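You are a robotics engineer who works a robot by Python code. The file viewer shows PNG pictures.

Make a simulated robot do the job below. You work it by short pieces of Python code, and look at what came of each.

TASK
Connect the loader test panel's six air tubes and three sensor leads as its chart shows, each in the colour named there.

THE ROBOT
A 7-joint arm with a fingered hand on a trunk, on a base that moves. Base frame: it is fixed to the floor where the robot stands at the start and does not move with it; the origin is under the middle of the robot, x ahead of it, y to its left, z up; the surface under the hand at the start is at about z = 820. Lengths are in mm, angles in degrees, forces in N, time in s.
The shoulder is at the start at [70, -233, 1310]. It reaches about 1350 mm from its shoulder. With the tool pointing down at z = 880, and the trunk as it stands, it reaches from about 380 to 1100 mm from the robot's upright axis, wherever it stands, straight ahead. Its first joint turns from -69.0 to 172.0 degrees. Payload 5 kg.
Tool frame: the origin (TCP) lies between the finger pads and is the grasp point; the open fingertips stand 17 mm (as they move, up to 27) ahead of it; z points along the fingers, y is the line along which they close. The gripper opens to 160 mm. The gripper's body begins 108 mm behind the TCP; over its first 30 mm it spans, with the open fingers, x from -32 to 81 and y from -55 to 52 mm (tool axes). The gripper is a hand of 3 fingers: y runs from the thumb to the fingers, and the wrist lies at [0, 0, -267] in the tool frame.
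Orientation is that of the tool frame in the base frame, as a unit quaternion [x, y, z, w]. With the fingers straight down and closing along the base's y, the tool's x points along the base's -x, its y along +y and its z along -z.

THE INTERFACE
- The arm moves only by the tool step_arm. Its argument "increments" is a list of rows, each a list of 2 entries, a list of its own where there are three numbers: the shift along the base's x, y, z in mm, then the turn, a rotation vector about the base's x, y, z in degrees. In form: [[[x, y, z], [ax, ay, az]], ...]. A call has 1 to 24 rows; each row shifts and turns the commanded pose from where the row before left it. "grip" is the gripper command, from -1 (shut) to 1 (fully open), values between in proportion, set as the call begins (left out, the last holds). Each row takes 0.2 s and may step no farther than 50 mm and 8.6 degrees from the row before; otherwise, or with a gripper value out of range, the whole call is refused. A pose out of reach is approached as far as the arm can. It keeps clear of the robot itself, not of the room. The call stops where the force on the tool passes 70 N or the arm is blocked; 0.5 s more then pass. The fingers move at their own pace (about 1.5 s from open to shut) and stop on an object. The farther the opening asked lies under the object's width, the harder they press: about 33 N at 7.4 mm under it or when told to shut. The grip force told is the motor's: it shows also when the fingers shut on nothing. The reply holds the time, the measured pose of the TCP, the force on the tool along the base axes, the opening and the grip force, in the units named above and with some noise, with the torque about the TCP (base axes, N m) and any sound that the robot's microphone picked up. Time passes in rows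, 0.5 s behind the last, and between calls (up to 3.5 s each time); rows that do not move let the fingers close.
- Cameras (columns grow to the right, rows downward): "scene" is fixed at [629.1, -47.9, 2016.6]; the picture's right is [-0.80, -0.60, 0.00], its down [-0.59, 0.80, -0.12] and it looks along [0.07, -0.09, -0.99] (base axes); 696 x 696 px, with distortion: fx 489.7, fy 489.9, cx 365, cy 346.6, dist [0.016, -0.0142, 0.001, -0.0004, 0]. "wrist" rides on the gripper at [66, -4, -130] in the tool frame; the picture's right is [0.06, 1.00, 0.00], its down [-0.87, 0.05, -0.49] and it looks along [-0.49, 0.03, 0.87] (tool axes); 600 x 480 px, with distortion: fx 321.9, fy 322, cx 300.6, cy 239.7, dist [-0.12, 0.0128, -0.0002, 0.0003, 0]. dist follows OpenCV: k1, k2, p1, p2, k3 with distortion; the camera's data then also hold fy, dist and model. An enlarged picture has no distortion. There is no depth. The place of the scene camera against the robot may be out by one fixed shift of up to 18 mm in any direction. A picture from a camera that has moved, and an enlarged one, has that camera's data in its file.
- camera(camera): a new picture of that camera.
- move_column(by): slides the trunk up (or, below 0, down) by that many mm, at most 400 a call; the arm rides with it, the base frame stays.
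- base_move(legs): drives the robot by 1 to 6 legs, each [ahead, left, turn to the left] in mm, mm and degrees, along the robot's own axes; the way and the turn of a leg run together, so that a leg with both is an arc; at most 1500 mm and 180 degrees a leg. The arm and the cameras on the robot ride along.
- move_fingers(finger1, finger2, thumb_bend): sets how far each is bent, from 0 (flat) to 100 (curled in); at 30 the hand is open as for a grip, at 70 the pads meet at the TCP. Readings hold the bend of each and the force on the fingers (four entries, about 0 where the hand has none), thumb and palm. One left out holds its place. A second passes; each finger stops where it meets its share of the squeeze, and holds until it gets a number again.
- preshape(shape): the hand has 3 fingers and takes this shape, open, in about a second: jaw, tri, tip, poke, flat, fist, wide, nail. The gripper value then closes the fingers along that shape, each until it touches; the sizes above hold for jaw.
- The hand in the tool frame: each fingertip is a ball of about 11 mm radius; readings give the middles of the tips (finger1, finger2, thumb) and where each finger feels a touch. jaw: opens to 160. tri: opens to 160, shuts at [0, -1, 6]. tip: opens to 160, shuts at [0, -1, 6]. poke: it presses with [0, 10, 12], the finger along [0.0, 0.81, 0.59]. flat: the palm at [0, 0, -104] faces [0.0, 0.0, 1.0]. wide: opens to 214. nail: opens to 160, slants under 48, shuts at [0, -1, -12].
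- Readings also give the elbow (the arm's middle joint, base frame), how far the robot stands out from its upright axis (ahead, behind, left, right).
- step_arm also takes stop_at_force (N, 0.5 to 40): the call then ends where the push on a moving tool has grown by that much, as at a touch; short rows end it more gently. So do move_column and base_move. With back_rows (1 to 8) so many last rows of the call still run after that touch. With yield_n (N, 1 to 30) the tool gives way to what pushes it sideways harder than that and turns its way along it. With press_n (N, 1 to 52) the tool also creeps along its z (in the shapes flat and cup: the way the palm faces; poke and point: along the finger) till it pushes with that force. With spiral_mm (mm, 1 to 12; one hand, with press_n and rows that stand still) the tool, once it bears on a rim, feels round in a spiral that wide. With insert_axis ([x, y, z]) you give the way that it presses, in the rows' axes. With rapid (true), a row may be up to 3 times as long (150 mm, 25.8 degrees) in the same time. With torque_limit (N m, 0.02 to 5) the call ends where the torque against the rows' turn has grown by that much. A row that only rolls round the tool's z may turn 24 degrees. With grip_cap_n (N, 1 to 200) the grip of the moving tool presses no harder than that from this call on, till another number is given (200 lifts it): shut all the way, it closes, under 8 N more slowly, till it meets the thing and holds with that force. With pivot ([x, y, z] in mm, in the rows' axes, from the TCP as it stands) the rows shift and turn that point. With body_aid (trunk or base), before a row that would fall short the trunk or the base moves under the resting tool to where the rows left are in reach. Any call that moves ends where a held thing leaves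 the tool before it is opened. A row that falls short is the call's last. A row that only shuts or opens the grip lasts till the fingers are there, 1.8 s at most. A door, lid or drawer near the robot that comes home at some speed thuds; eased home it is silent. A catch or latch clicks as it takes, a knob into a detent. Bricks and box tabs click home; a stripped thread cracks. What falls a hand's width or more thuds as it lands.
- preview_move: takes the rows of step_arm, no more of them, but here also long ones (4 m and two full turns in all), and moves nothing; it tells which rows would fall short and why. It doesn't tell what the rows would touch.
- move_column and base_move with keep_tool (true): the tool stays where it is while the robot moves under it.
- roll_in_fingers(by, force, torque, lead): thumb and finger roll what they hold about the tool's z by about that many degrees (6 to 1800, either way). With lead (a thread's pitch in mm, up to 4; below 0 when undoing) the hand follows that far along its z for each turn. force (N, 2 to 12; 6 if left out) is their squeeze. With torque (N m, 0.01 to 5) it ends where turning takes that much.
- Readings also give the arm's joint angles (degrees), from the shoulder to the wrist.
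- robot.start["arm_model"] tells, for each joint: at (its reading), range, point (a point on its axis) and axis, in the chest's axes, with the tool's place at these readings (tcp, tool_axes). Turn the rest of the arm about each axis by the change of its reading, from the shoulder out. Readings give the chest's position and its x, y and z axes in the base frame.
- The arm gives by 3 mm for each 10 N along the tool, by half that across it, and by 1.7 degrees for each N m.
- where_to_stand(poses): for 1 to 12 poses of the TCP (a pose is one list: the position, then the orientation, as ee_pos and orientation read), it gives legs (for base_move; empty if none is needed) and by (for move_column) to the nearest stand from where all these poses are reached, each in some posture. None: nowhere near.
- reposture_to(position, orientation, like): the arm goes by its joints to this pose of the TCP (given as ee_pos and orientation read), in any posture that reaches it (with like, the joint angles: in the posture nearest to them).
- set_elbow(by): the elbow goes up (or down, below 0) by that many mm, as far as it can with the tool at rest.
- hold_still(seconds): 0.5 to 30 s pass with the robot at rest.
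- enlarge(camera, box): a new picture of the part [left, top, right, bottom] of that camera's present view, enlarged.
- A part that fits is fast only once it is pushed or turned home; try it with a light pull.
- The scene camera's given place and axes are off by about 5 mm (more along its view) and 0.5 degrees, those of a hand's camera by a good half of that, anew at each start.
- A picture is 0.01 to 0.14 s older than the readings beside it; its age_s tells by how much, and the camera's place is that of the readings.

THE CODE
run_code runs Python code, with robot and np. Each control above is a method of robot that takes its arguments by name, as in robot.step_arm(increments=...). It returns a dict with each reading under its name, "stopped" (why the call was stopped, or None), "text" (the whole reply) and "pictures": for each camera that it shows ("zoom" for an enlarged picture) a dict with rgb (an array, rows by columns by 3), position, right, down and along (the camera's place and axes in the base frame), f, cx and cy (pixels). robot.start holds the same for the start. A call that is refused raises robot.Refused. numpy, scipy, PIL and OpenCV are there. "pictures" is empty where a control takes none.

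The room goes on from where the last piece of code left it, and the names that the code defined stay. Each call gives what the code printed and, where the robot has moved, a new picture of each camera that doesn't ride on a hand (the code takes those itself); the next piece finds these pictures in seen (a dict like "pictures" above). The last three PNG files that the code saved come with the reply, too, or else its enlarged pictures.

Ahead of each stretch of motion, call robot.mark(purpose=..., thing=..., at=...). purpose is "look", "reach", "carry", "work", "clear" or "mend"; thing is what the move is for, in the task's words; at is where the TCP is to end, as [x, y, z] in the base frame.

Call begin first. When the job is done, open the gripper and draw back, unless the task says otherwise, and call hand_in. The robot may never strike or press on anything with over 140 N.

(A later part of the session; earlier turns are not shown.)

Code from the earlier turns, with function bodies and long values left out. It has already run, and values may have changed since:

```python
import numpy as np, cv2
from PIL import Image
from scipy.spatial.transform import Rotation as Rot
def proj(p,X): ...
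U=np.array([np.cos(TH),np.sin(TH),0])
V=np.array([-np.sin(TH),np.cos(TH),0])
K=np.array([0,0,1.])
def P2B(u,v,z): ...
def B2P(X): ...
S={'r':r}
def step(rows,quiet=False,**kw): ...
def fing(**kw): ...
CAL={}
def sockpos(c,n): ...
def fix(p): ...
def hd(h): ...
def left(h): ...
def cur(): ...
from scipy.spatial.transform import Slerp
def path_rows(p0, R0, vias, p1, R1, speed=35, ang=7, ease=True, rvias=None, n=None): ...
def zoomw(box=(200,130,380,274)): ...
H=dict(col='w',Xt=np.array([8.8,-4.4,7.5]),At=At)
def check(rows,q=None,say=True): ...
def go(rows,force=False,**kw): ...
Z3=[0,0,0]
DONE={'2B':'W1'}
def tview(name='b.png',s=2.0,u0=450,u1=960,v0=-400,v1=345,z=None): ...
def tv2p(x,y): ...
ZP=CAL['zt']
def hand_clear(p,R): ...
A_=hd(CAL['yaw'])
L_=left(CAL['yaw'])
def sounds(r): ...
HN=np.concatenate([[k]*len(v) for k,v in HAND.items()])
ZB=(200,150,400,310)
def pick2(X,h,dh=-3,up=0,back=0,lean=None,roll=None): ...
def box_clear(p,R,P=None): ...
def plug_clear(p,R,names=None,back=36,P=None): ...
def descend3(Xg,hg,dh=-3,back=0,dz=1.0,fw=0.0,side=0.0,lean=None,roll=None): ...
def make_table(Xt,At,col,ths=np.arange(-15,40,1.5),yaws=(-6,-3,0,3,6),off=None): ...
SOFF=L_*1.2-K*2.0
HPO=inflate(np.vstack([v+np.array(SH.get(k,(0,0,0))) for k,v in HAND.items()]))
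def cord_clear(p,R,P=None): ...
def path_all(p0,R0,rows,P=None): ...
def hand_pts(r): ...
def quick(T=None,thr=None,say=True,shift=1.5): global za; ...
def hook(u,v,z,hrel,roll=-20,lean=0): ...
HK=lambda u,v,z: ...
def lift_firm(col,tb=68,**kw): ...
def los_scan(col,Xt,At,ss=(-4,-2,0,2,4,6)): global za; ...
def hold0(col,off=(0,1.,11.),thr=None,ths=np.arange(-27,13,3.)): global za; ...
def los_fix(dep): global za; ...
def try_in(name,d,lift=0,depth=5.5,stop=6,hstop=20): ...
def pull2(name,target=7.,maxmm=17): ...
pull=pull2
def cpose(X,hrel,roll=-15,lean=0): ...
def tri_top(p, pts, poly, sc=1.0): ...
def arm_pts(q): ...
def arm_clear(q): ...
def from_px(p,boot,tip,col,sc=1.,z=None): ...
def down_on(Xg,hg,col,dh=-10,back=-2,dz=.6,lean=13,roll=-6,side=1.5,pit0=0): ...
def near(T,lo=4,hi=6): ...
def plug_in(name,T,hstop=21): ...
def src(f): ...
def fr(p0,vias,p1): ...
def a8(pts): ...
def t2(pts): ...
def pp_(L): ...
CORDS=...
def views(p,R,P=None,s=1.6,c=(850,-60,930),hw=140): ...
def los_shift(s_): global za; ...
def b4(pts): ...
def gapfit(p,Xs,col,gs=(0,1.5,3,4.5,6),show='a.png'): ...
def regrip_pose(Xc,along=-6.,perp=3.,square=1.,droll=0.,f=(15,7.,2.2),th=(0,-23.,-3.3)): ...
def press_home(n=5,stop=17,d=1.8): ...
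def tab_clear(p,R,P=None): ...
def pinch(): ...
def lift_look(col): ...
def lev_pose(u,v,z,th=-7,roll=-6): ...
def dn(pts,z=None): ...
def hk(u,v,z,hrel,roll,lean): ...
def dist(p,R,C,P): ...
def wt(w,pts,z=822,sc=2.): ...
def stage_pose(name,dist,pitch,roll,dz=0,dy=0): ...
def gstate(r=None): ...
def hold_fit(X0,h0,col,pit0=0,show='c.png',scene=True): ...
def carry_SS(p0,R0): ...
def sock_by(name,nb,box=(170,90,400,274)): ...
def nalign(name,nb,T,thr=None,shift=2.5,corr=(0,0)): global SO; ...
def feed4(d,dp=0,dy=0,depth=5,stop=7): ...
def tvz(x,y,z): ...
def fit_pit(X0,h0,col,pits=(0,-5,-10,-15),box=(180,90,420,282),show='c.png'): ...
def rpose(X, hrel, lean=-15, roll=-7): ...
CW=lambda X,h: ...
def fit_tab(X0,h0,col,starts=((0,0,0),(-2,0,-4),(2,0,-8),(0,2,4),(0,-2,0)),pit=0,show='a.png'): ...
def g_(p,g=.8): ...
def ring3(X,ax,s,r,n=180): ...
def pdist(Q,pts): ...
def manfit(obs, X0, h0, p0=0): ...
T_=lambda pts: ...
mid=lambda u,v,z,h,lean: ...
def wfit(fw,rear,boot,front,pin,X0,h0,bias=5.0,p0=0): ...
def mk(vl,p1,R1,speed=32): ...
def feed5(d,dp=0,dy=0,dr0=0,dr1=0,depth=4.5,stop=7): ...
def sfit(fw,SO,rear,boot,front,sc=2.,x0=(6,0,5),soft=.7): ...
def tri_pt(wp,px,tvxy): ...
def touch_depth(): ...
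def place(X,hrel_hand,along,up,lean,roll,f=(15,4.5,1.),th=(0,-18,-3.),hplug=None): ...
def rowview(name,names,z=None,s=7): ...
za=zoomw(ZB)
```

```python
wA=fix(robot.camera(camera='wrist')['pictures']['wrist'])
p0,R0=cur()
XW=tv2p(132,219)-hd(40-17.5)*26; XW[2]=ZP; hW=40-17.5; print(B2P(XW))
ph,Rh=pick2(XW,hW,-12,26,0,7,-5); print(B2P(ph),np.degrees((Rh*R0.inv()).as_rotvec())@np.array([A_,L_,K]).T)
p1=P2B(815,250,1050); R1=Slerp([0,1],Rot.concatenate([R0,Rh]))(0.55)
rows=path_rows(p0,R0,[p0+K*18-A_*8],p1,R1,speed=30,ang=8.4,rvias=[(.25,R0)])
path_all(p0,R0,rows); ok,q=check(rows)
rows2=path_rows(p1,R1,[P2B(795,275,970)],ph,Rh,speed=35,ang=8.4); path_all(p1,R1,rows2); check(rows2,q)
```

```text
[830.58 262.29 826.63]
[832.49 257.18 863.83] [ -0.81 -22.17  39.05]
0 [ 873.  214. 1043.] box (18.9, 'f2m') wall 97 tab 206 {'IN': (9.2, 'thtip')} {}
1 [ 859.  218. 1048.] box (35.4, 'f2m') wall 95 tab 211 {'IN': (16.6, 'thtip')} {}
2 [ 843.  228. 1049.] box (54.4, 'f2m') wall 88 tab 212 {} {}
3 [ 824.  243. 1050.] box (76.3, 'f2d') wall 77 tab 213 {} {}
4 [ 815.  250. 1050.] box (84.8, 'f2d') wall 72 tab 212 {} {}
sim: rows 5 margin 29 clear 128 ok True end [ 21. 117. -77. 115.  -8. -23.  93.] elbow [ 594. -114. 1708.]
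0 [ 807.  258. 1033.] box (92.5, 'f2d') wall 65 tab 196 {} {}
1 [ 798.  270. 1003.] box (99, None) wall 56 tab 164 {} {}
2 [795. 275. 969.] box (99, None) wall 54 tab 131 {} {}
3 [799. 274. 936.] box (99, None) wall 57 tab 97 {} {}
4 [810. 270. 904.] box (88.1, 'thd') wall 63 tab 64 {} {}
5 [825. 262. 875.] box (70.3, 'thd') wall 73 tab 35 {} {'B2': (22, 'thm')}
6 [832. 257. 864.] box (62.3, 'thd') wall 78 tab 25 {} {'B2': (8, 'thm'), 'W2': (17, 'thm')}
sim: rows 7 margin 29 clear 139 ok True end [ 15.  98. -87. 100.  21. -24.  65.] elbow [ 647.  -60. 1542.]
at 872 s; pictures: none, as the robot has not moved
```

```python
robot.mark(purpose='clear',thing='blue air tube at SWING DRIVE IN',at=p1.tolist())
fing(finger1=65,thumb_bend=56)
p0,R0=cur(); rows=path_rows(p0,R0,[p0+K*18-A_*8],p1,R1,speed=30,ang=8.4,rvias=[(.25,R0)])
r=go(rows)
wB=fix(robot.camera(camera='wrist')['pictures']['wrist'])
Image.fromarray(cv2.resize((255*(wB['rgb']/255.)**.7).astype(np.uint8),None,fx=2,fy=2,interpolation=cv2.INTER_CUBIC)).save('a.png')
Image.fromarray(cv2.resize((255*(wA['rgb']/255.)**.7).astype(np.uint8),None,fx=2,fy=2,interpolation=cv2.INTER_CUBIC)).save('c.png')
o=tview('b.png')
```

```text
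t 873.2 bend [65.0, 100.0, 57.0] tips [[14.7, 19.6, 5.6], [-15.1, -24.7, -53.9], [-0.1, -29.7, -2.2]] ff [0.1, 0.0, 0.0, 0.0, 0.0, 0.0] gf 0.1 F(uvz) [ 0.43 -0.7  -0.6 ] stop None
sim: rows 5 margin 29 clear 128 ok True end [ 21. 117. -77. 115.  -8. -23.  93.] elbow [ 594. -115. 1709.]
t 874.8 P [ 814.11  249.98 1050.9 ] F(uvz) [-0.25  0.45  0.2 ] M [0.03, -0.03, -0.01] open 38.1 gf 0.1 J [21.0, 116.7, -76.5, 115.4, -8.2, -23.3, 93.5] stop: None
at 875 s; pictures: scene, a.png, c.png, b.png
```

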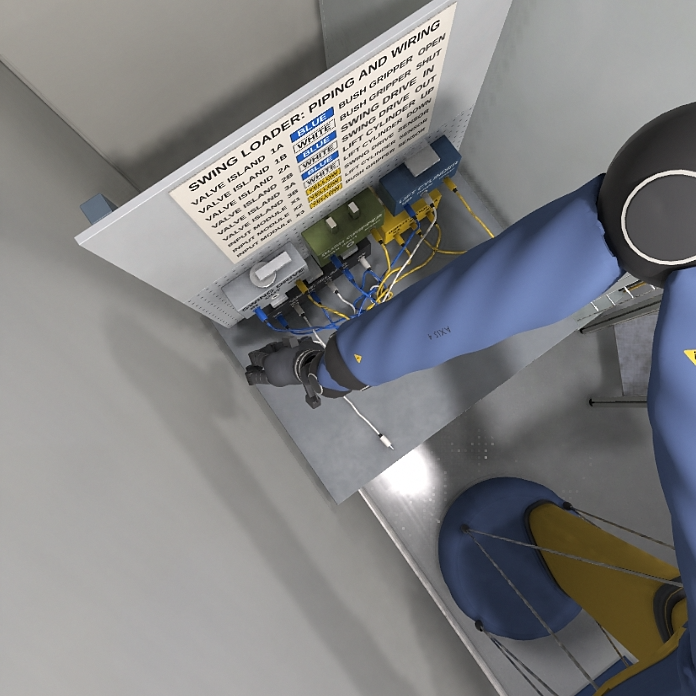

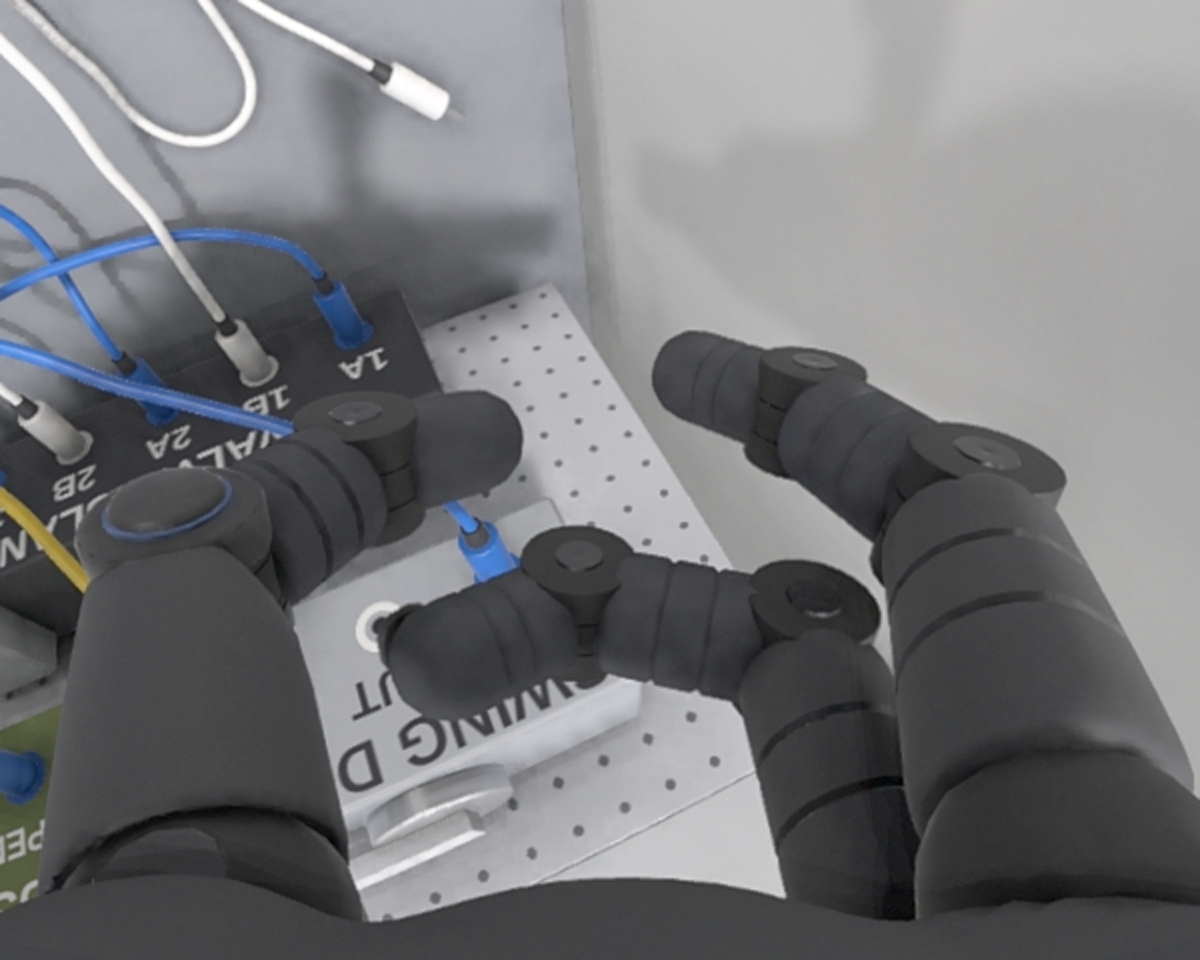

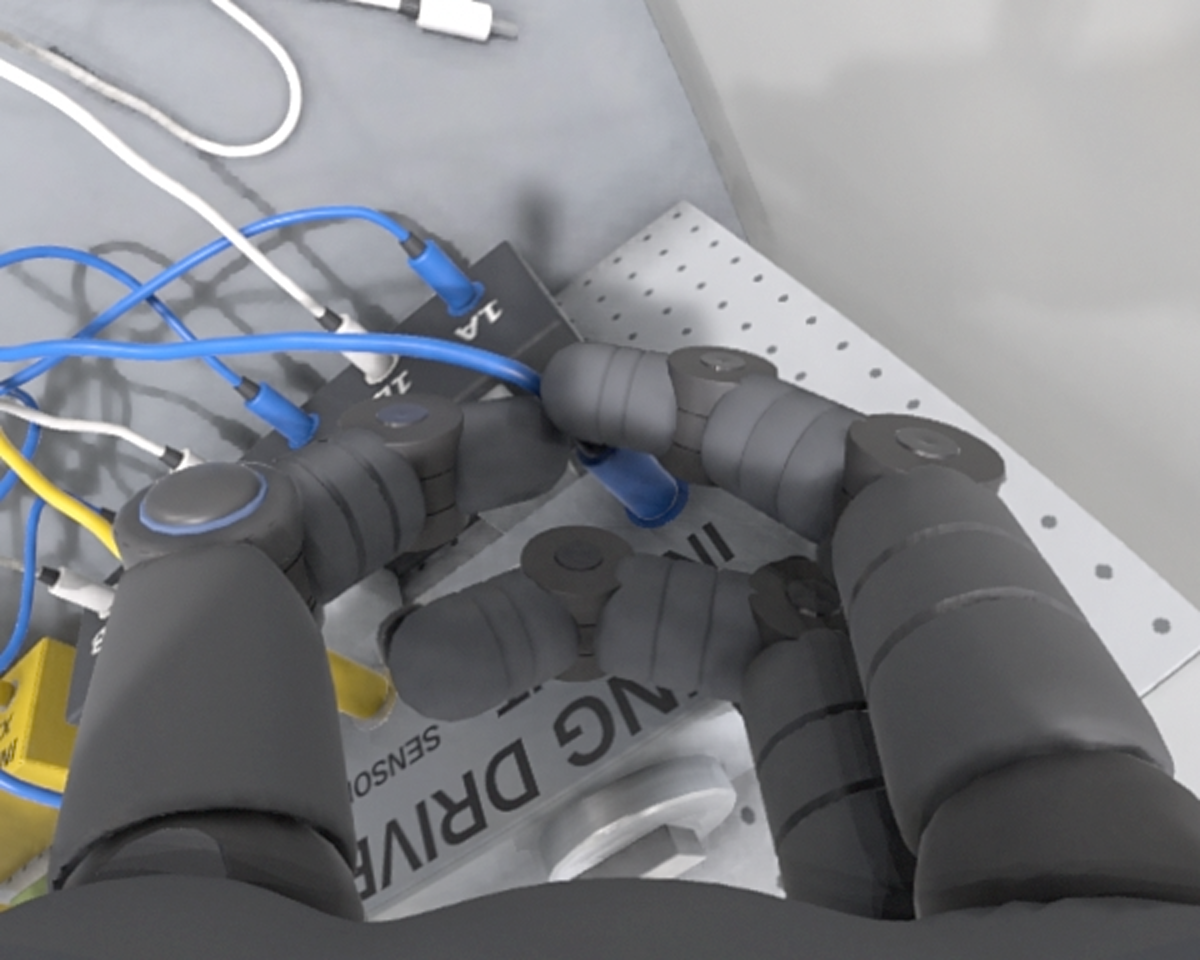

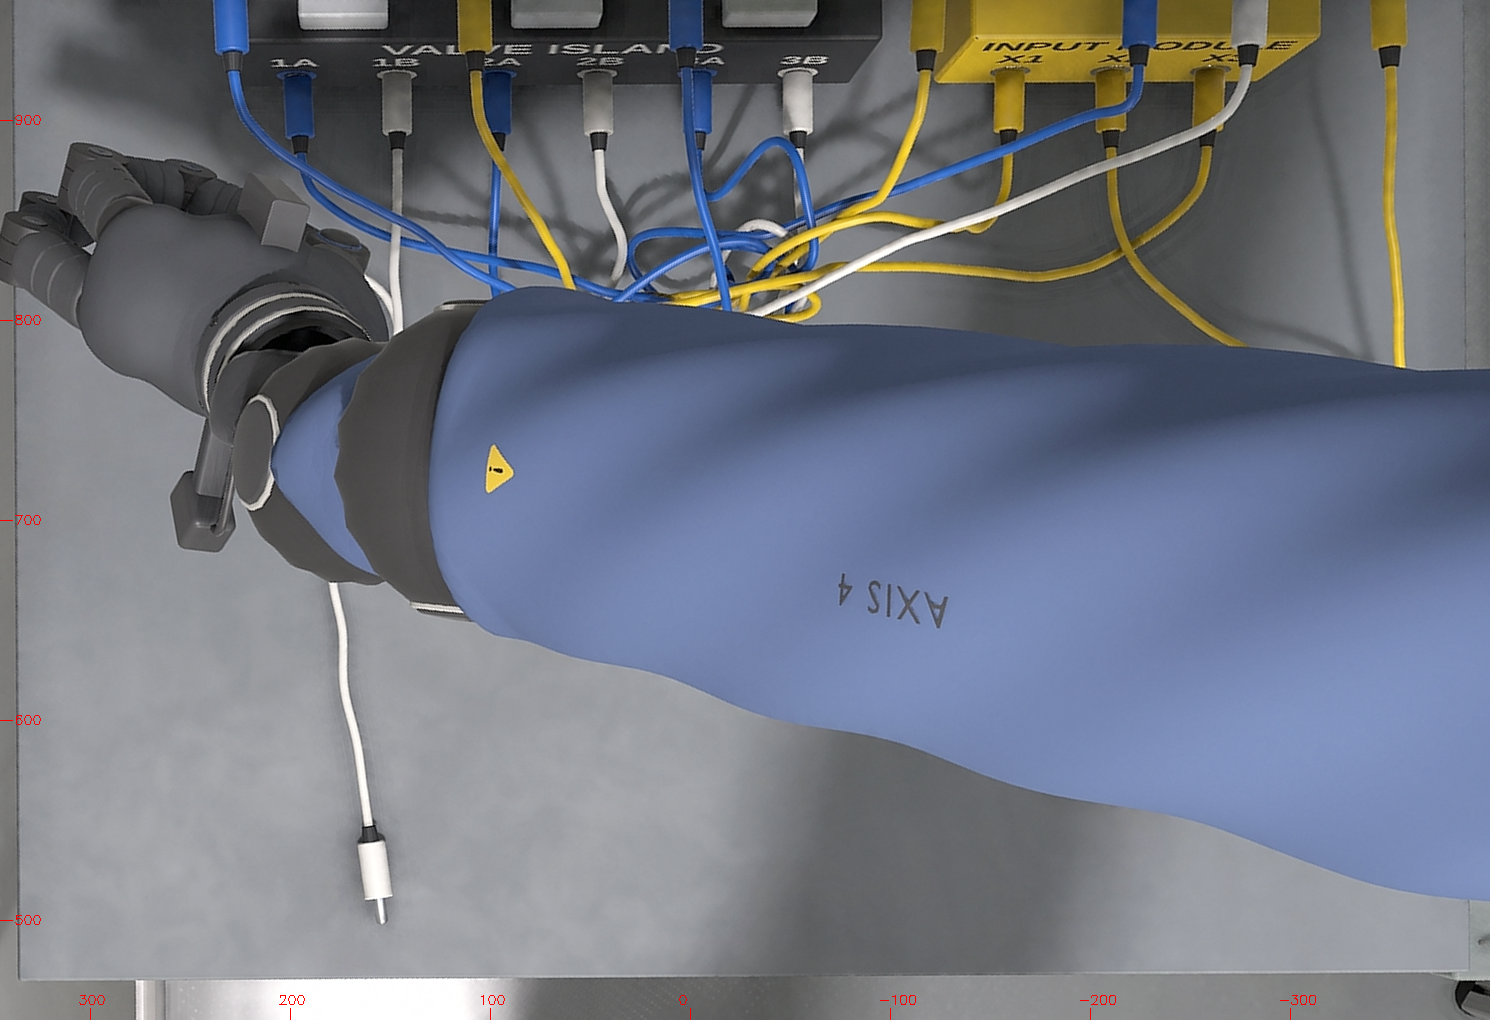

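```python
CORDS['IN']=T_([(235,72,1024),(245,115,1020),(290,170,1008),(350,200,990),(420,235,970),(500,285,950),(600,320,930)])
CORDS['B2']=T_([(302,155,873),(312,190,873),(360,225,870),(430,245,868),(500,255,875),(580,275,885),(660,298,895)])
CORDS['B1']=T_([(498,152,873),(495,220,872),(495,290,872)])
def ov(f,keys,name):
    im=cv2.resize((255*(f['rgb']/255.)**.7).astype(np.uint8),None,fx=2,fy=2)
    for k in keys:
        for q in proj(f,CORDS[k][::3]): 
            if np.all(np.abs(q)<2000): cv2.circle(im,(int(q[0]*2),int(q[1]*2)),2,(255,0,0),-1)
    Image.fromarray(im).save(name)
ov(wB,['IN','B2','W2','B1'],'a.png')
XW,hW=fit_tab(XW,hW,'w',show='c.png')
p0,R0=cur()
for dh in (-12,-4):
    ph,Rh=pick2(XW,hW,dh,26,0,7,-5); pg,Rg=pick2(XW,hW,dh,0.5,0,7,-5); print(dh,cord_clear(ph,Rh),cord_clear(pg,Rg),plug_clear(pg,Rg),box_clear(pg,Rg),hand_clear(pg,Rg))
```

```text
plug [830.6 262.  826.6] heading 44.3 cost -0.6 balls F,T (along,left,up) [[-7.8, 25.3, 222.1], [-40.5, -14.0, 212.4]]
-12 {'B2': (7, 'thp'), 'W2': (15, 'thm'), 'IN': (5, 'palm')} {'B2': (2, 'thm'), 'W1': (13, 'thtip'), 'W2': (12, 'thp'), 'IN': (8, 'palm')} {} (61.0, 'thd') {'box': np.float64(57.4), 'wall': np.float64(79.6), 'tab': np.float64(-0.9)}
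-4 {'B2': (2, 'thm'), 'W2': (13, 'thm'), 'IN': (5, 'lug')} {'B2': (3, 'thp'), 'W1': (16, 'thtip'), 'W2': (9, 'palm'), 'IN': (12, 'palm')} {'1A': (21.6, 'thm'), '1B': (23.5, 'thm')} (52.5, 'thm') {'box': np.float64(50.2), 'wall': np.float64(82.0), 'tab': np.float64(-0.9)}
at 875 s; pictures: a.png, c.png
```

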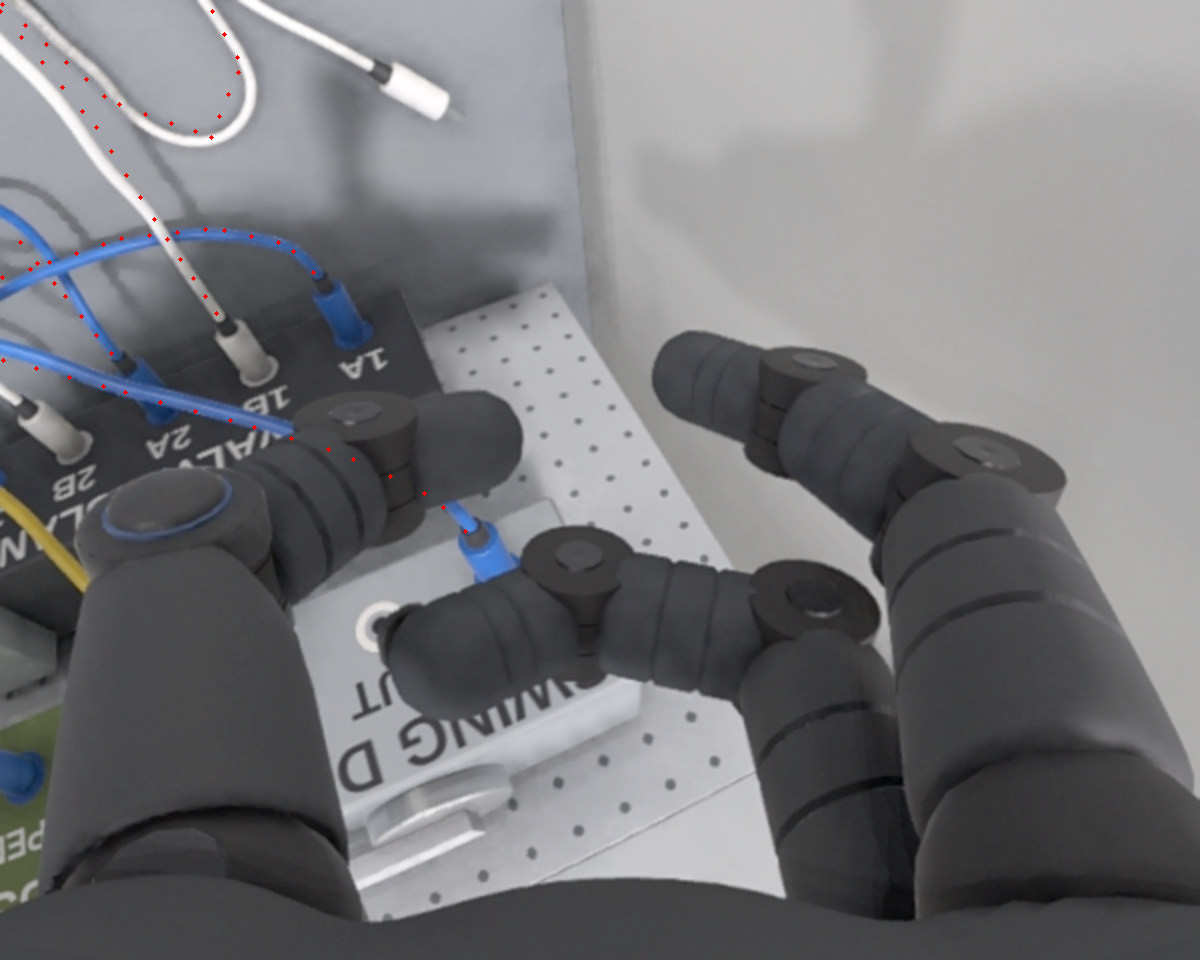

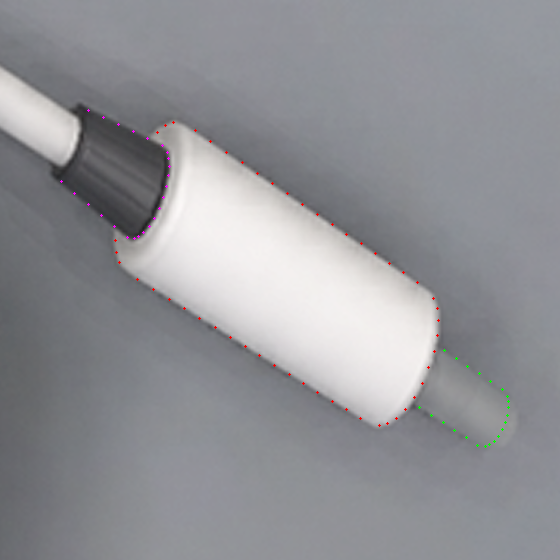

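```python
from scipy.spatial import ConvexHull
HULL={k:ConvexHull(HPO[HN==k]).equations for k in np.unique(HN) if (HN==k).sum()>8}
def pen(p,R,keys):
    o={}
    for k in keys:
        Q=R.inv().apply(CORDS[k]-p); best=(99,None,None)
        for n,E in HULL.items():
            d=(Q@E[:,:3].T+E[:,3]).max(1); i=d.argmin()
            if d[i]<best[0]: best=(round(float(d[i])),str(n),B2P(CORDS[k][i]).round().tolist())
        if best[0]<20: o[k]=best
    return o
for dh,roll,lean in ((-12,-5,7),(-18,-5,7),(-24,-5,7),(-12,-12,7),(-18,-12,7),(-18,-10,12),(-12,3,7)):
    ph,Rh=pick2(XW,hW,dh,26,0,lean,roll); pg,Rg=pick2(XW,hW,dh,0.5,0,lean,roll); print(dh,roll,lean,'\n  hover',pen(ph,Rh,['B2','W2','IN']),'\n  grasp',pen(pg,Rg,['B2','W2','IN']),hand_clear(pg,Rg)['tab'])
```

```text
-12 -5 7 
  hover {'B2': (5, 'thm', [842.0, 170.0, 871.0]), 'W2': (14, 'thm', [801.0, 145.0, 866.0]), 'IN': (2, 'palm', [812.0, 131.0, 967.0])} 
  grasp {'B2': (1, 'thm', [838.0, 164.0, 870.0]), 'W2': (9, 'thm', [816.0, 166.0, 825.0]), 'IN': (6, 'palm', [806.0, 121.0, 961.0])} -0.9
-18 -5 7 
  hover {'B2': (10, 'thm', [842.0, 170.0, 871.0]), 'W2': (18, 'thm', [801.0, 145.0, 866.0]), 'IN': (10, 'palm', [810.0, 128.0, 966.0])} 
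  grasp {'B2': (7, 'thm', [835.0, 154.0, 869.0]), 'W2': (12, 'thm', [805.0, 192.0, 822.0]), 'IN': (14, 'palm', [802.0, 113.0, 957.0])} -0.9
-24 -5 7 
  hover {'B2': (14, 'thm', [842.0, 170.0, 871.0]), 'IN': (19, 'palm', [808.0, 123.0, 963.0])} 
  grasp {'B2': (15, 'thm', [833.0, 144.0, 869.0]), 'W2': (10, 'thd', [805.0, 192.0, 822.0])} -0.9
-12 -12 7 
  hover {'B2': (15, 'thmid', [854.0, 187.0, 873.0]), 'W2': (17, 'thm', [801.0, 145.0, 866.0]), 'IN': (10, 'palm', [816.0, 142.0, 974.0])} 
  grasp {'B2': (0, 'thm', [840.0, 167.0, 870.0]), 'W2': (15, 'thm', [812.0, 184.0, 822.0]), 'IN': (14, 'palm', [810.0, 128.0, 966.0])} 0.1
-18 -12 7 
  hover {'B2': (14, 'thd', [854.0, 187.0, 873.0]), 'IN': (17, 'palm', [815.0, 139.0, 972.0])} 
  grasp {'B2': (6, 'thm', [838.0, 164.0, 870.0]), 'W2': (15, 'thd', [810.0, 187.0, 822.0])} 0.1
-18 -10 12 
  hover {'B2': (14, 'thd', [854.0, 187.0, 873.0]), 'W2': (19, 'thm', [795.0, 145.0, 866.0])} 
  grasp {'B2': (10, 'thm', [835.0, 154.0, 869.0]), 'W2': (12, 'thm', [805.0, 192.0, 822.0])} -0.6
-12 3 7 
  hover {'B2': (-6, 'thm', [840.0, 167.0, 870.0]), 'W2': (11, 'thp', [823.0, 146.0, 868.0]), 'IN': (-6, 'palm', [808.0, 123.0, 963.0])} 
  grasp {'B2': (3, 'thm', [838.0, 164.0, 870.0]), 'W2': (2, 'thm', [819.0, 168.0, 824.0]), 'IN': (9, 'palm', [810.0, 128.0, 966.0])} -7.2
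at 875 s; pictures: none, as the robot has not moved
```

```python
def path_pen(p0,R0,rows,keys):
    p=np.array(p0); R=R0
    for n,(d,rv) in enumerate(rows):
        for k in range(2):
            p=p+np.array(d)/2; R=Rot.from_rotvec(np.radians(rv)/2)*R
            o=pen(p,R,keys); print(n,B2P(p).round(),'wall',round(hand_clear(p,R)['wall']),{k:v[:2] for k,v in o.items()})
p0,R0=cur(); ph,Rh=pick2(XW,hW,-17,26,0,8,-7); ph=ph-U*3+V*3
rows=path_rows(p0,R0,[P2B(792,278,990),P2B(800,278,915)],ph,Rh,speed=38,ang=8.4,rvias=[(.6,Rh)])
path_pen(p0,R0,rows,['B2','W2','IN','SS']); check(rows)
```

```text
0 [ 811.  256. 1043.] wall 67 {}
0 [ 806.  262. 1035.] wall 62 {}
1 [ 800.  269. 1020.] wall 57 {}
1 [ 794.  276. 1006.] wall 52 {}
2 [793. 277. 988.] wall 53 {}
2 [793. 278. 971.] wall 53 {}
3 [795. 278. 954.] wall 54 {}
3 [796. 278. 936.] wall 56 {}
4 [800. 277. 919.] wall 57 {}
4 [804. 277. 902.] wall 57 {}
5 [812. 271. 888.] wall 63 {}
5 [821. 266. 874.] wall 68 {}
6 [825. 263. 869.] wall 71 {'B2': (19, 'thd'), 'IN': (17, 'palm')}
6 [829. 260. 864.] wall 74 {'B2': (14, 'thm'), 'IN': (15, 'palm')}
sim: rows 7 margin 28 clear 137 ok True end [ 15.  98. -87. 101.  19. -28.  64.] elbow [ 647.  -59. 1540.]
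at 875 s; pictures: none, as the robot has not moved
```

```python
robot.mark(purpose='reach',thing='free plug of the white air tube from 2B',at=pick2(XW,hW,-17,.5,.3,8,-7)[0].tolist())
r=go(rows)
fing(finger1=65,thumb_bend=62)
XW,hW=fit_tab(XW,hW,'w',show='c.png')
Image.fromarray(robot.camera(camera='wrist')['pictures']['wrist']['rgb']).save('a.png')
pg,Rg=pick2(XW+left(hW)*1.2,hW,-16,0.5,0.3,8,-7); ft=pg+Rg.apply(np.array(S['r']['fingertips']))[[0,2]]-XW; print(np.round([ft@hd(hW),ft@left(hW),ft[:,2]],1).T.tolist(),pen(pg,Rg,['B2','W2','IN']))
pg,Rg=pick2(XW+left(hW)*1.2,hW,-12,0.5,0.3,7,-5); ft=pg+Rg.apply(np.array(S['r']['fingertips']))[[0,2]]-XW; print(np.round([ft@hd(hW),ft@left(hW),ft[:,2]],1).T.tolist())
```

```text
sim: rows 7 margin 28 clear 137 ok True end [ 15.  98. -87. 101.  19. -28.  64.] elbow [ 647.  -59. 1540.]
t 877.2 P [829.54 259.56 863.7 ] F(uvz) [ 0.3   1.04 -0.3 ] M [0.02, 0.02, 0.03] open 38.0 gf 0.1 J [14.6, 98.1, -86.0, 100.7, 18.3, -27.6, 64.6] stop: None
t 878.1 bend [65.0, 100.0, 63.0] tips [[14.7, 19.6, 5.6], [-15.1, -24.7, -53.9], [-0.1, -19.1, -3.0]] ff [0.0, 0.1, 0.1, 0.0, 0.0, 0.0] gf 0.1 F(uvz) [-1.08 -0.24  0.7 ] stop None
plug [829.8 261.8 826.6] heading 44.2 cost -0.73 balls F,T (along,left,up) [[2.8, 23.5, 32.0], [-11.8, -16.2, 31.0]]
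[[1.1, 21.1, 7.4], [-12.8, -18.9, 6.5]] {'B2': (7, 'thm', [836.0, 157.0, 870.0]), 'W2': (13, 'thm', [805.0, 192.0, 822.0]), 'IN': (15, 'palm', [804.0, 116.0, 959.0])}
[[-0.3, 20.9, 8.1], [-11.2, -20.0, 5.8]]
at 878 s; pictures: scene, c.png, a.png
```

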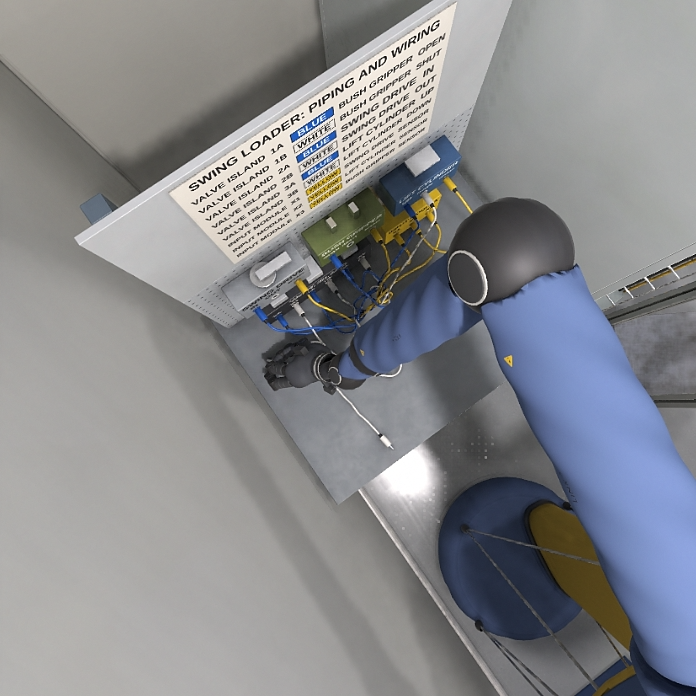

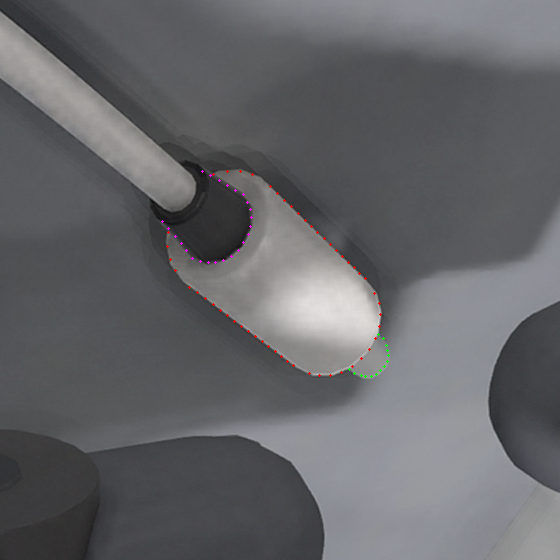

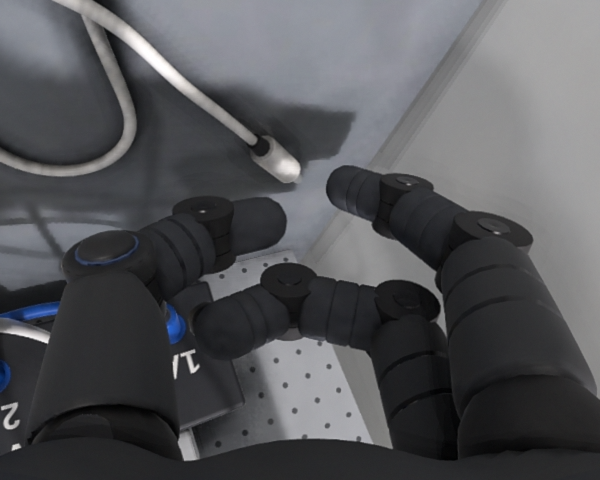

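```python
r=descend3(XW+left(hW)*0.8,hW,dh=-15,back=-1.3,dz=.3,lean=7.5,roll=-6)
t,R=cur(); ft=t+R.apply(np.array(r['fingertips']))[[0,2]]-XW; print(np.round([ft@hd(hW),ft@left(hW),ft[:,2]],1).T.tolist())
X2,h2=fit_tab(XW,hW,'w',show='c.png')
```

```text
sim: rows 3 margin 44 clear 137 ok True end [ 14.  96. -87.  97.  22. -25.  63.] elbow [ 649.  -53. 1518.]
t 879.1 P [831.72 257.31 839.3 ] F(uvz) [ 0.14  0.57 -0.8 ] M [-0.01, 0.0, 0.0] open 27.7 gf 0.0 J [13.5, 95.7, -87.0, 97.3, 21.9, -24.7, 62.6] stop: None
vs plan along,left,z [-0.8  0.8  0.6] ff [0.0, 0.2, 0.1, 0.1, 0.0, 0.0] []
[[1.4, 21.3, 8.0], [-11.5, -19.0, 6.6]]
plug [828.6 261.3 826.6] heading 44.3 cost -0.51 balls F,T (along,left,up) [[2.7, 20.8, 8.0], [-10.3, -19.5, 6.6]]
at 879 s; pictures: scene, c.png
```

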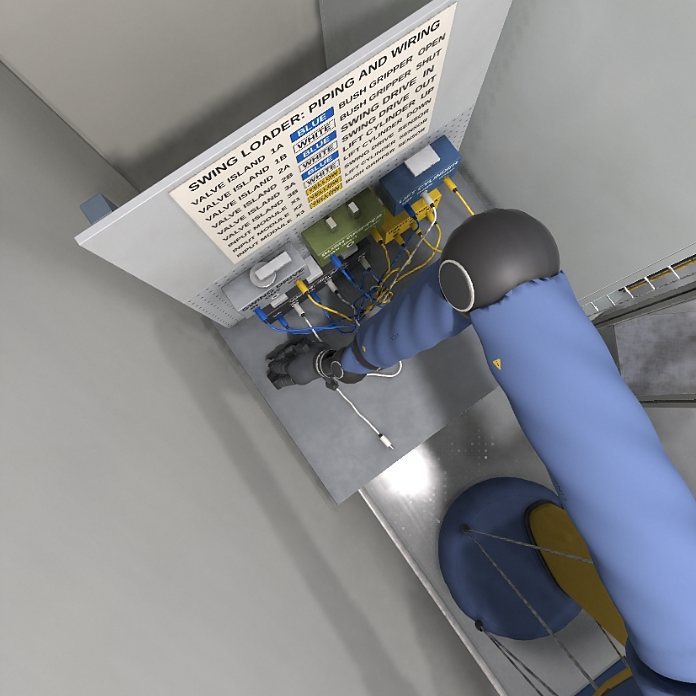

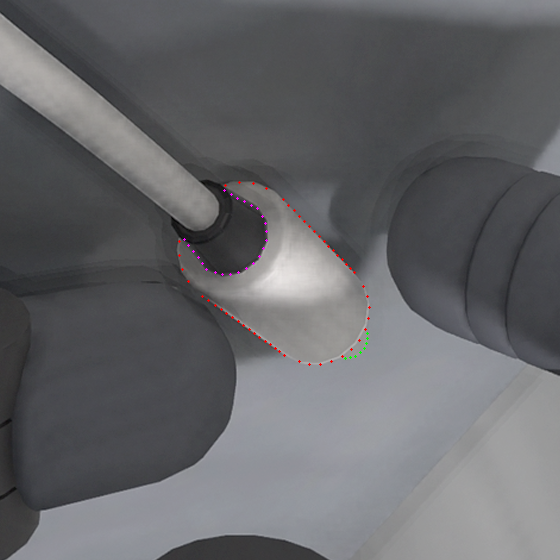

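```python
r=step([[(-K*0.8).tolist(),Z3]],quiet=True); print(r['finger forces'],r['contact_force'],B2P(r['ee_pos']))
r=fing(finger1=76); print(r.get('touch'))
robot.mark(purpose='carry',thing='white air tube plug from 2B to SWING DRIVE OUT',at=(sockpos(CAL,'OUT')-A_*35+K*10).tolist())
r=step([[(K*4).tolist(),Z3],[(K*5).tolist(),Z3]]); print(r['finger forces'],r.get('touch'),r['fingertips'])
fw=fix(zoomw((250,150,350,250))); Image.fromarray(cv2.resize((255*(fw['rgb']/255.)**.8).astype(np.uint8),None,fx=2,fy=2,interpolation=cv2.INTER_CUBIC)).save('a.png'); print(fw['rgb'].shape)
```

```text
[0.0, 0.1, 0.0, 0.0, 1.0, 0.0] [-0.8, -1.1, 1.5] [831.11 258.9  838.5 ]
t 880.8 bend [73.0, 100.0, 62.0] tips [[14.8, 5.4, 0.1], [-15.1, -24.7, -53.9], [0.0, -18.7, -4.0]] ff [19.0, 0.1, 0.0, 0.1, 15.6, 0.0] gf 17.6 F(uvz) [ 0.6  -0.23  4.8 ] stop None
[[13.4, -1.4, 8.7], None, [6.9, -13.9, 7.0]]
t 881.6 P [831.78 258.8  846.7 ] F(uvz) [-0.28  0.54 -1.  ] M [0.03, 0.01, 0.0] open 13.7 gf 15.5 J [13.5, 96.5, -86.8, 98.1, 21.6, -24.8, 62.6] stop: None
[15.4, 0.0, 0.1, 0.0, 16.3, 0.0] [[11.1, -1.4, 6.9], None, [6.9, -13.5, 6.8]] [[14.8, 5.4, 0.1], [-15.1, -24.7, -53.9], [0.0, -18.7, -4.0]]
(479, 600, 3)
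at 882 s; pictures: scene, a.png
```

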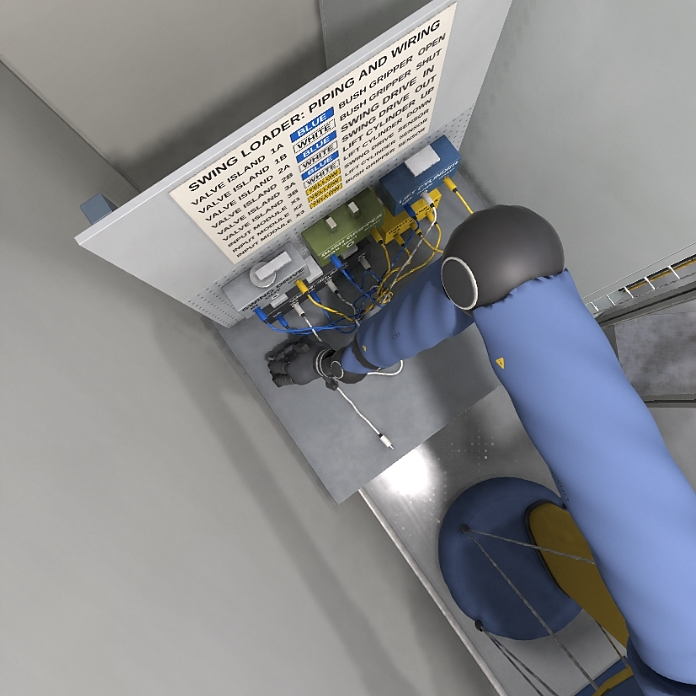

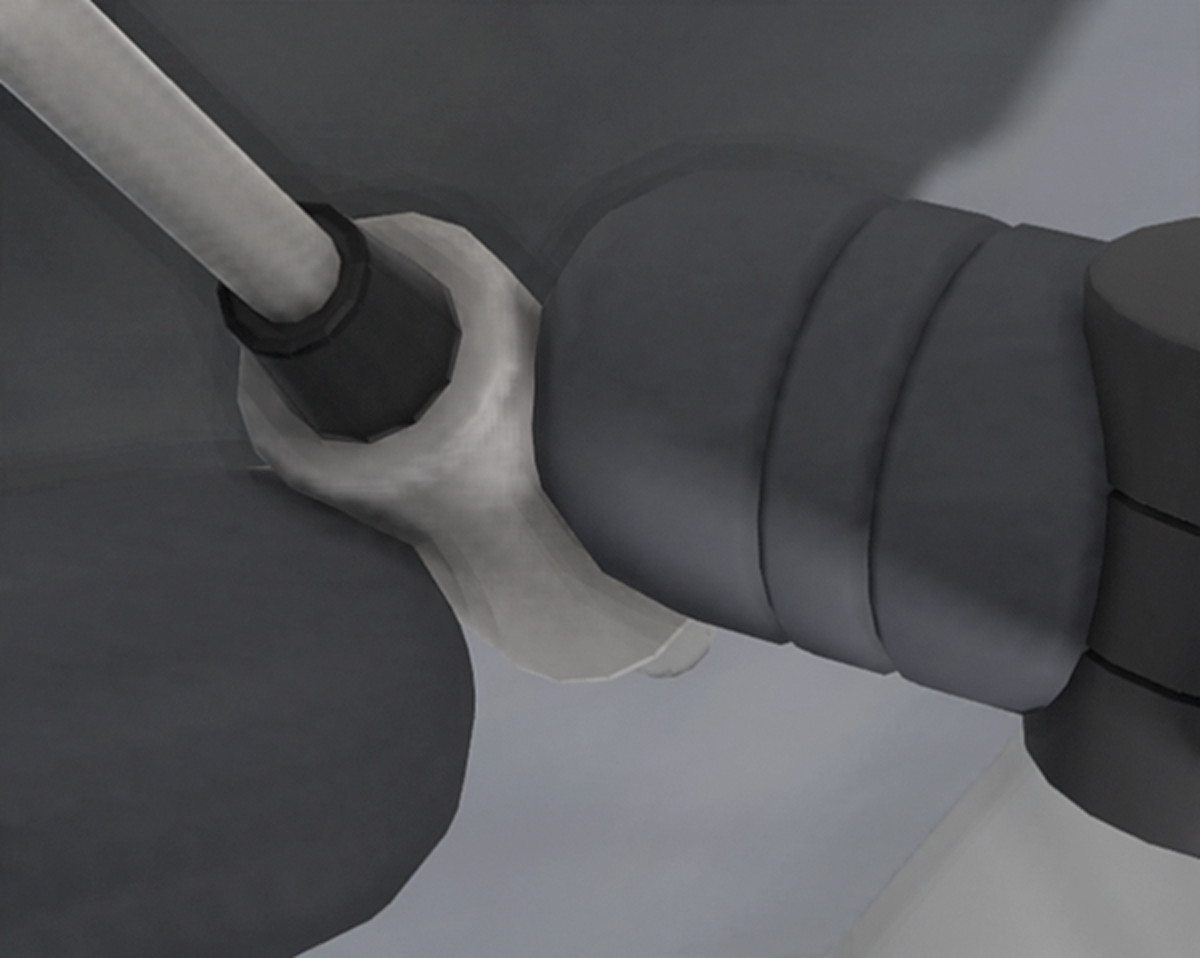

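```python
hf=lambda L:(np.array(L)/2.).tolist()
X,h_,p_=wfit(fw,hf([(238,385),(245,430),(365,217),(415,212),(462,227)]),hf((293,281)),hf([(520,665),(565,682),(620,675),(665,648),(688,622)]),hf([(660,677),(690,667),(710,640)]),X2+K*8,h2,bias=1.0)
H['col']='w'
TB=make_table(H['Xt'],H['At'],'w',ths=np.arange(-15,40,1.5),yaws=(-8,-4,0,4,8),off=4); Pc=hand_pts(S['r'])
t,R,X,ax=quick(TB,(-6,6),shift=1.5)
print(SOFF)
p0,R0=cur()
for pitch,roll in ((0,-10),(0,0),(-8,-10),(-10,0),(-10,8)):
    o=[]
    for dd in (7,-6,-12):
        p1,R1=stage_pose('OUT',dd,pitch,roll,dy=1); o.append(box_clear(p1,R1,Pc))
    print(pitch,roll,o,plug_clear(p1,R1,P=Pc),pen(p1,R1,['IN','SS']))
```

```text
plug [833.  259.9 832.4] heading rel 42.7 pitch 2.2 rms 0.06
[ 7.26 -6.2  10.26] [-0.64  0.4   0.66]
  N 15.4 16.3 tips [14.8  5.4  0.1] [  0.  -18.7  -4. ] dist 28.6 touch [11.1, -1.4, 6.9] [6.9, -13.5, 6.8] apart 12.8 | ahead 8.3 off 9.0
quick: Xt [ 8.39 -7.6  11.2 ] th [-7.44 -3.8 ] cost -0.23 yaw,pitch [39.6 -5.8]
[ 0.35  1.15 -2.  ]
0 -10 [(31.1, 'thtip'), (18.1, 'thtip'), (12.1, 'thtip')] {'SS': (10.1, 'thd'), 'IN': (4.8, 'f1d')} {'IN': (14, 'f1d', [872.0, 213.0, 1024.0]), 'SS': (13, 'thd', [872.0, 113.0, 1024.0])}
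0 0 [(31.1, 'thtip'), (18.1, 'thtip'), (12.1, 'thtip')] {'SS': (2.1, 'thd'), 'IN': (11.8, 'f1d')} {'IN': (19, 'f1d', [872.0, 213.0, 1024.0]), 'SS': (7, 'thd', [872.0, 113.0, 1024.0])}
-8 -10 [(29.5, 'f1d'), (16.5, 'f1d'), (10.5, 'f1d')] {'SS': (13.4, 'thmid'), 'IN': (9.5, 'f1d')} {'IN': (19, 'f1d', [872.0, 213.0, 1024.0]), 'SS': (16, 'thmid', [872.0, 113.0, 1024.0])}
-10 0 [(27.2, 'f1d'), (14.2, 'f1d'), (8.2, 'f1d')] {'SS': (8.6, 'thd'), 'IN': (17.1, 'f1tip')} {'SS': (13, 'thd', [872.0, 113.0, 1024.0])}
-10 8 [(26.5, 'f1d'), (13.5, 'f1d'), (7.5, 'f1d')] {'SS': (2.8, 'thd'), 'IN': (19.4, 'f1tip')} {'SS': (7, 'thd', [872.0, 113.0, 1024.0])}
at 882 s; pictures: 2409_zoom.png
```

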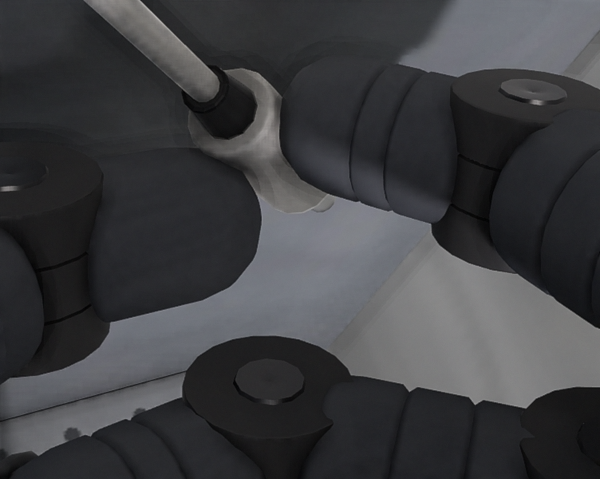

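```python
X,h_,p_=wfit(fw,hf([(238,385),(245,430),(365,217),(415,212),(462,227)]),hf((293,281)),hf([(520,665),(565,682),(620,675),(665,648),(688,622)]),hf([(660,677),(690,667),(710,640)]),X2+K*8,h2,bias=1.8)
H0=dict(H); TB.pop('s0',None); TB=make_table(H['Xt'],H['At'],'w',ths=np.arange(-15,40,1.5),yaws=(-8,-4,0,4,8),off=4)
p0,R0=cur(); SOFF=np.array([0.35,1.15,-2.])*0+V*0.8-K*1.2
p1,R1=stage_pose('OUT',11,-8,-5,dy=1,dz=-2.5)
rows=mk([(815,266,880,36,0,-4),(785,255,965,22,-4,-4),(785,205,1035,8,-8,-5),(835,176,1034,1,-8,-5)],p1,R1,speed=34)
path_pen(p0,R0,rows,['B2','W2','IN','SS']); path_all(p0,R0,rows[-4:] and rows,Pc); check(rows)
```

```text
plug [833.  259.9 832.4] heading rel 42.7 pitch 2.2 rms 0.06
[ 7.56 -6.19  9.52] [-0.64  0.4   0.66]
  N 15.4 16.3 tips [14.8  5.4  0.1] [  0.  -18.7  -4. ] dist 28.6 touch [11.1, -1.4, 6.9] [6.9, -13.5, 6.8] apart 12.8 | ahead 7.6 off 8.6
0 [829. 262. 856.] wall 73 {'B2': (7, 'thm'), 'IN': (14, 'palm')}
0 [825. 264. 865.] wall 70 {'B2': (17, 'thm'), 'IN': (17, 'palm')}
1 [820. 265. 881.] wall 67 {}
1 [815. 266. 896.] wall 65 {}
2 [809. 265. 912.] wall 65 {}
2 [804. 263. 927.] wall 64 {}
3 [798. 261. 943.] wall 63 {}
3 [793. 258. 958.] wall 63 {}
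4 [789. 256. 974.] wall 63 {}
4 [785. 253. 990.] wall 63 {}
5 [ 784.  246. 1004.] wall 68 {}
5 [ 783.  239. 1019.] wall 74 {}
6 [ 784.  228. 1032.] wall 82 {}
6 [ 785.  217. 1044.] wall 92 {}
7 [ 794.  204. 1046.] wall 102 {}
7 [ 802.  192. 1048.] wall 113 {}
8 [ 817.  185. 1048.] wall 119 {}
8 [ 832.  178. 1048.] wall 125 {'IN': (19, 'f1tip')}
9 [ 848.  175. 1044.] wall 128 {'IN': (11, 'f1tip')}
9 [ 864.  171. 1041.] wall 131 {'IN': (10, 'f1tip')}
10 [ 870.  171. 1039.] wall 132 {'IN': (9, 'f1tip')}
10 [ 876.  171. 1037.] wall 132 {'IN': (10, 'f1tip'), 'SS': (17, 'thd')}
0 [825. 264. 865.] box (70.4, 'thd') wall 70 tab 26 {} {'B2': (18, 'thm'), 'IN': (22, 'palm')}
1 [815. 266. 896.] box (84.5, 'thd') wall 65 tab 58 {} {}
2 [804. 263. 927.] box (98.5, 'thtip') wall 64 tab 90 {} {}
3 [793. 258. 958.] box (99, None) wall 63 tab 121 {} {}
4 [785. 253. 990.] box (99, None) wall 63 tab 153 {} {}
5 [ 783.  239. 1019.] box (99, None) wall 74 tab 183 {} {}
6 [ 785.  217. 1044.] box (99, None) wall 92 tab 208 {} {}
7 [ 802.  192. 1048.] box (98.5, 'f2m') wall 113 tab 212 {} {}
8 [ 832.  178. 1048.] box (69.0, 'f2m') wall 125 tab 211 {} {'IN': (24, 'f1tip')}
9 [ 864.  171. 1041.] box (38.0, 'f2m') wall 131 tab 205 {'IN': (23.4, 'f1tip')} {'IN': (18, 'f1tip')}
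10 [ 876.  171. 1037.] box (25.3, 'f2m') wall 132 tab 201 {'SS': (17.3, 'thd'), 'IN': (15.5, 'f1d')} {'SS': (19, 'thd'), 'IN': (17, 'f1d')}
sim: rows 11 margin 24 clear 130 ok True end [ 22. 114. -74. 109. -29. -26. 114.] elbow [ 605. -109. 1687.]
at 882 s; pictures: none, as the robot has not moved
```

```python
robot.mark(purpose='carry',thing='white air tube plug from 2B to SWING DRIVE OUT',at=p1.tolist())
r=go(rows); print(r['finger forces'],r.get('touch'),sounds(r))
za=zoomw(ZB); fw=fix(zoomw((240,160,360,256))); Image.fromarray(cv2.resize((255*(fw['rgb']/255.)**.8).astype(np.uint8),None,fx=2,fy=2,interpolation=cv2.INTER_CUBIC)).save('a.png')
Image.fromarray(robot.camera(camera='wrist')['pictures']['wrist']['rgb']).save('b.png')
```

```text
sim: rows 11 margin 24 clear 130 ok True end [ 22. 114. -74. 109. -29. -26. 114.] elbow [ 605. -109. 1687.]
t 884.3 P [ 875.88  168.48 1036.7 ] F(uvz) [-0.53  0.67  0.4 ] M [-0.01, -0.02, 0.0] open 13.6 gf 15.7 J [21.5, 114.6, -73.7, 109.4, -28.5, -25.1, 114.6] stop: None
[15.3, 0.0, 0.0, 0.0, 15.9, 0.1] [[11.0, -1.1, 6.9], None, [7.4, -13.6, 8.1]] []
at 884 s; pictures: scene, a.png, b.png
```

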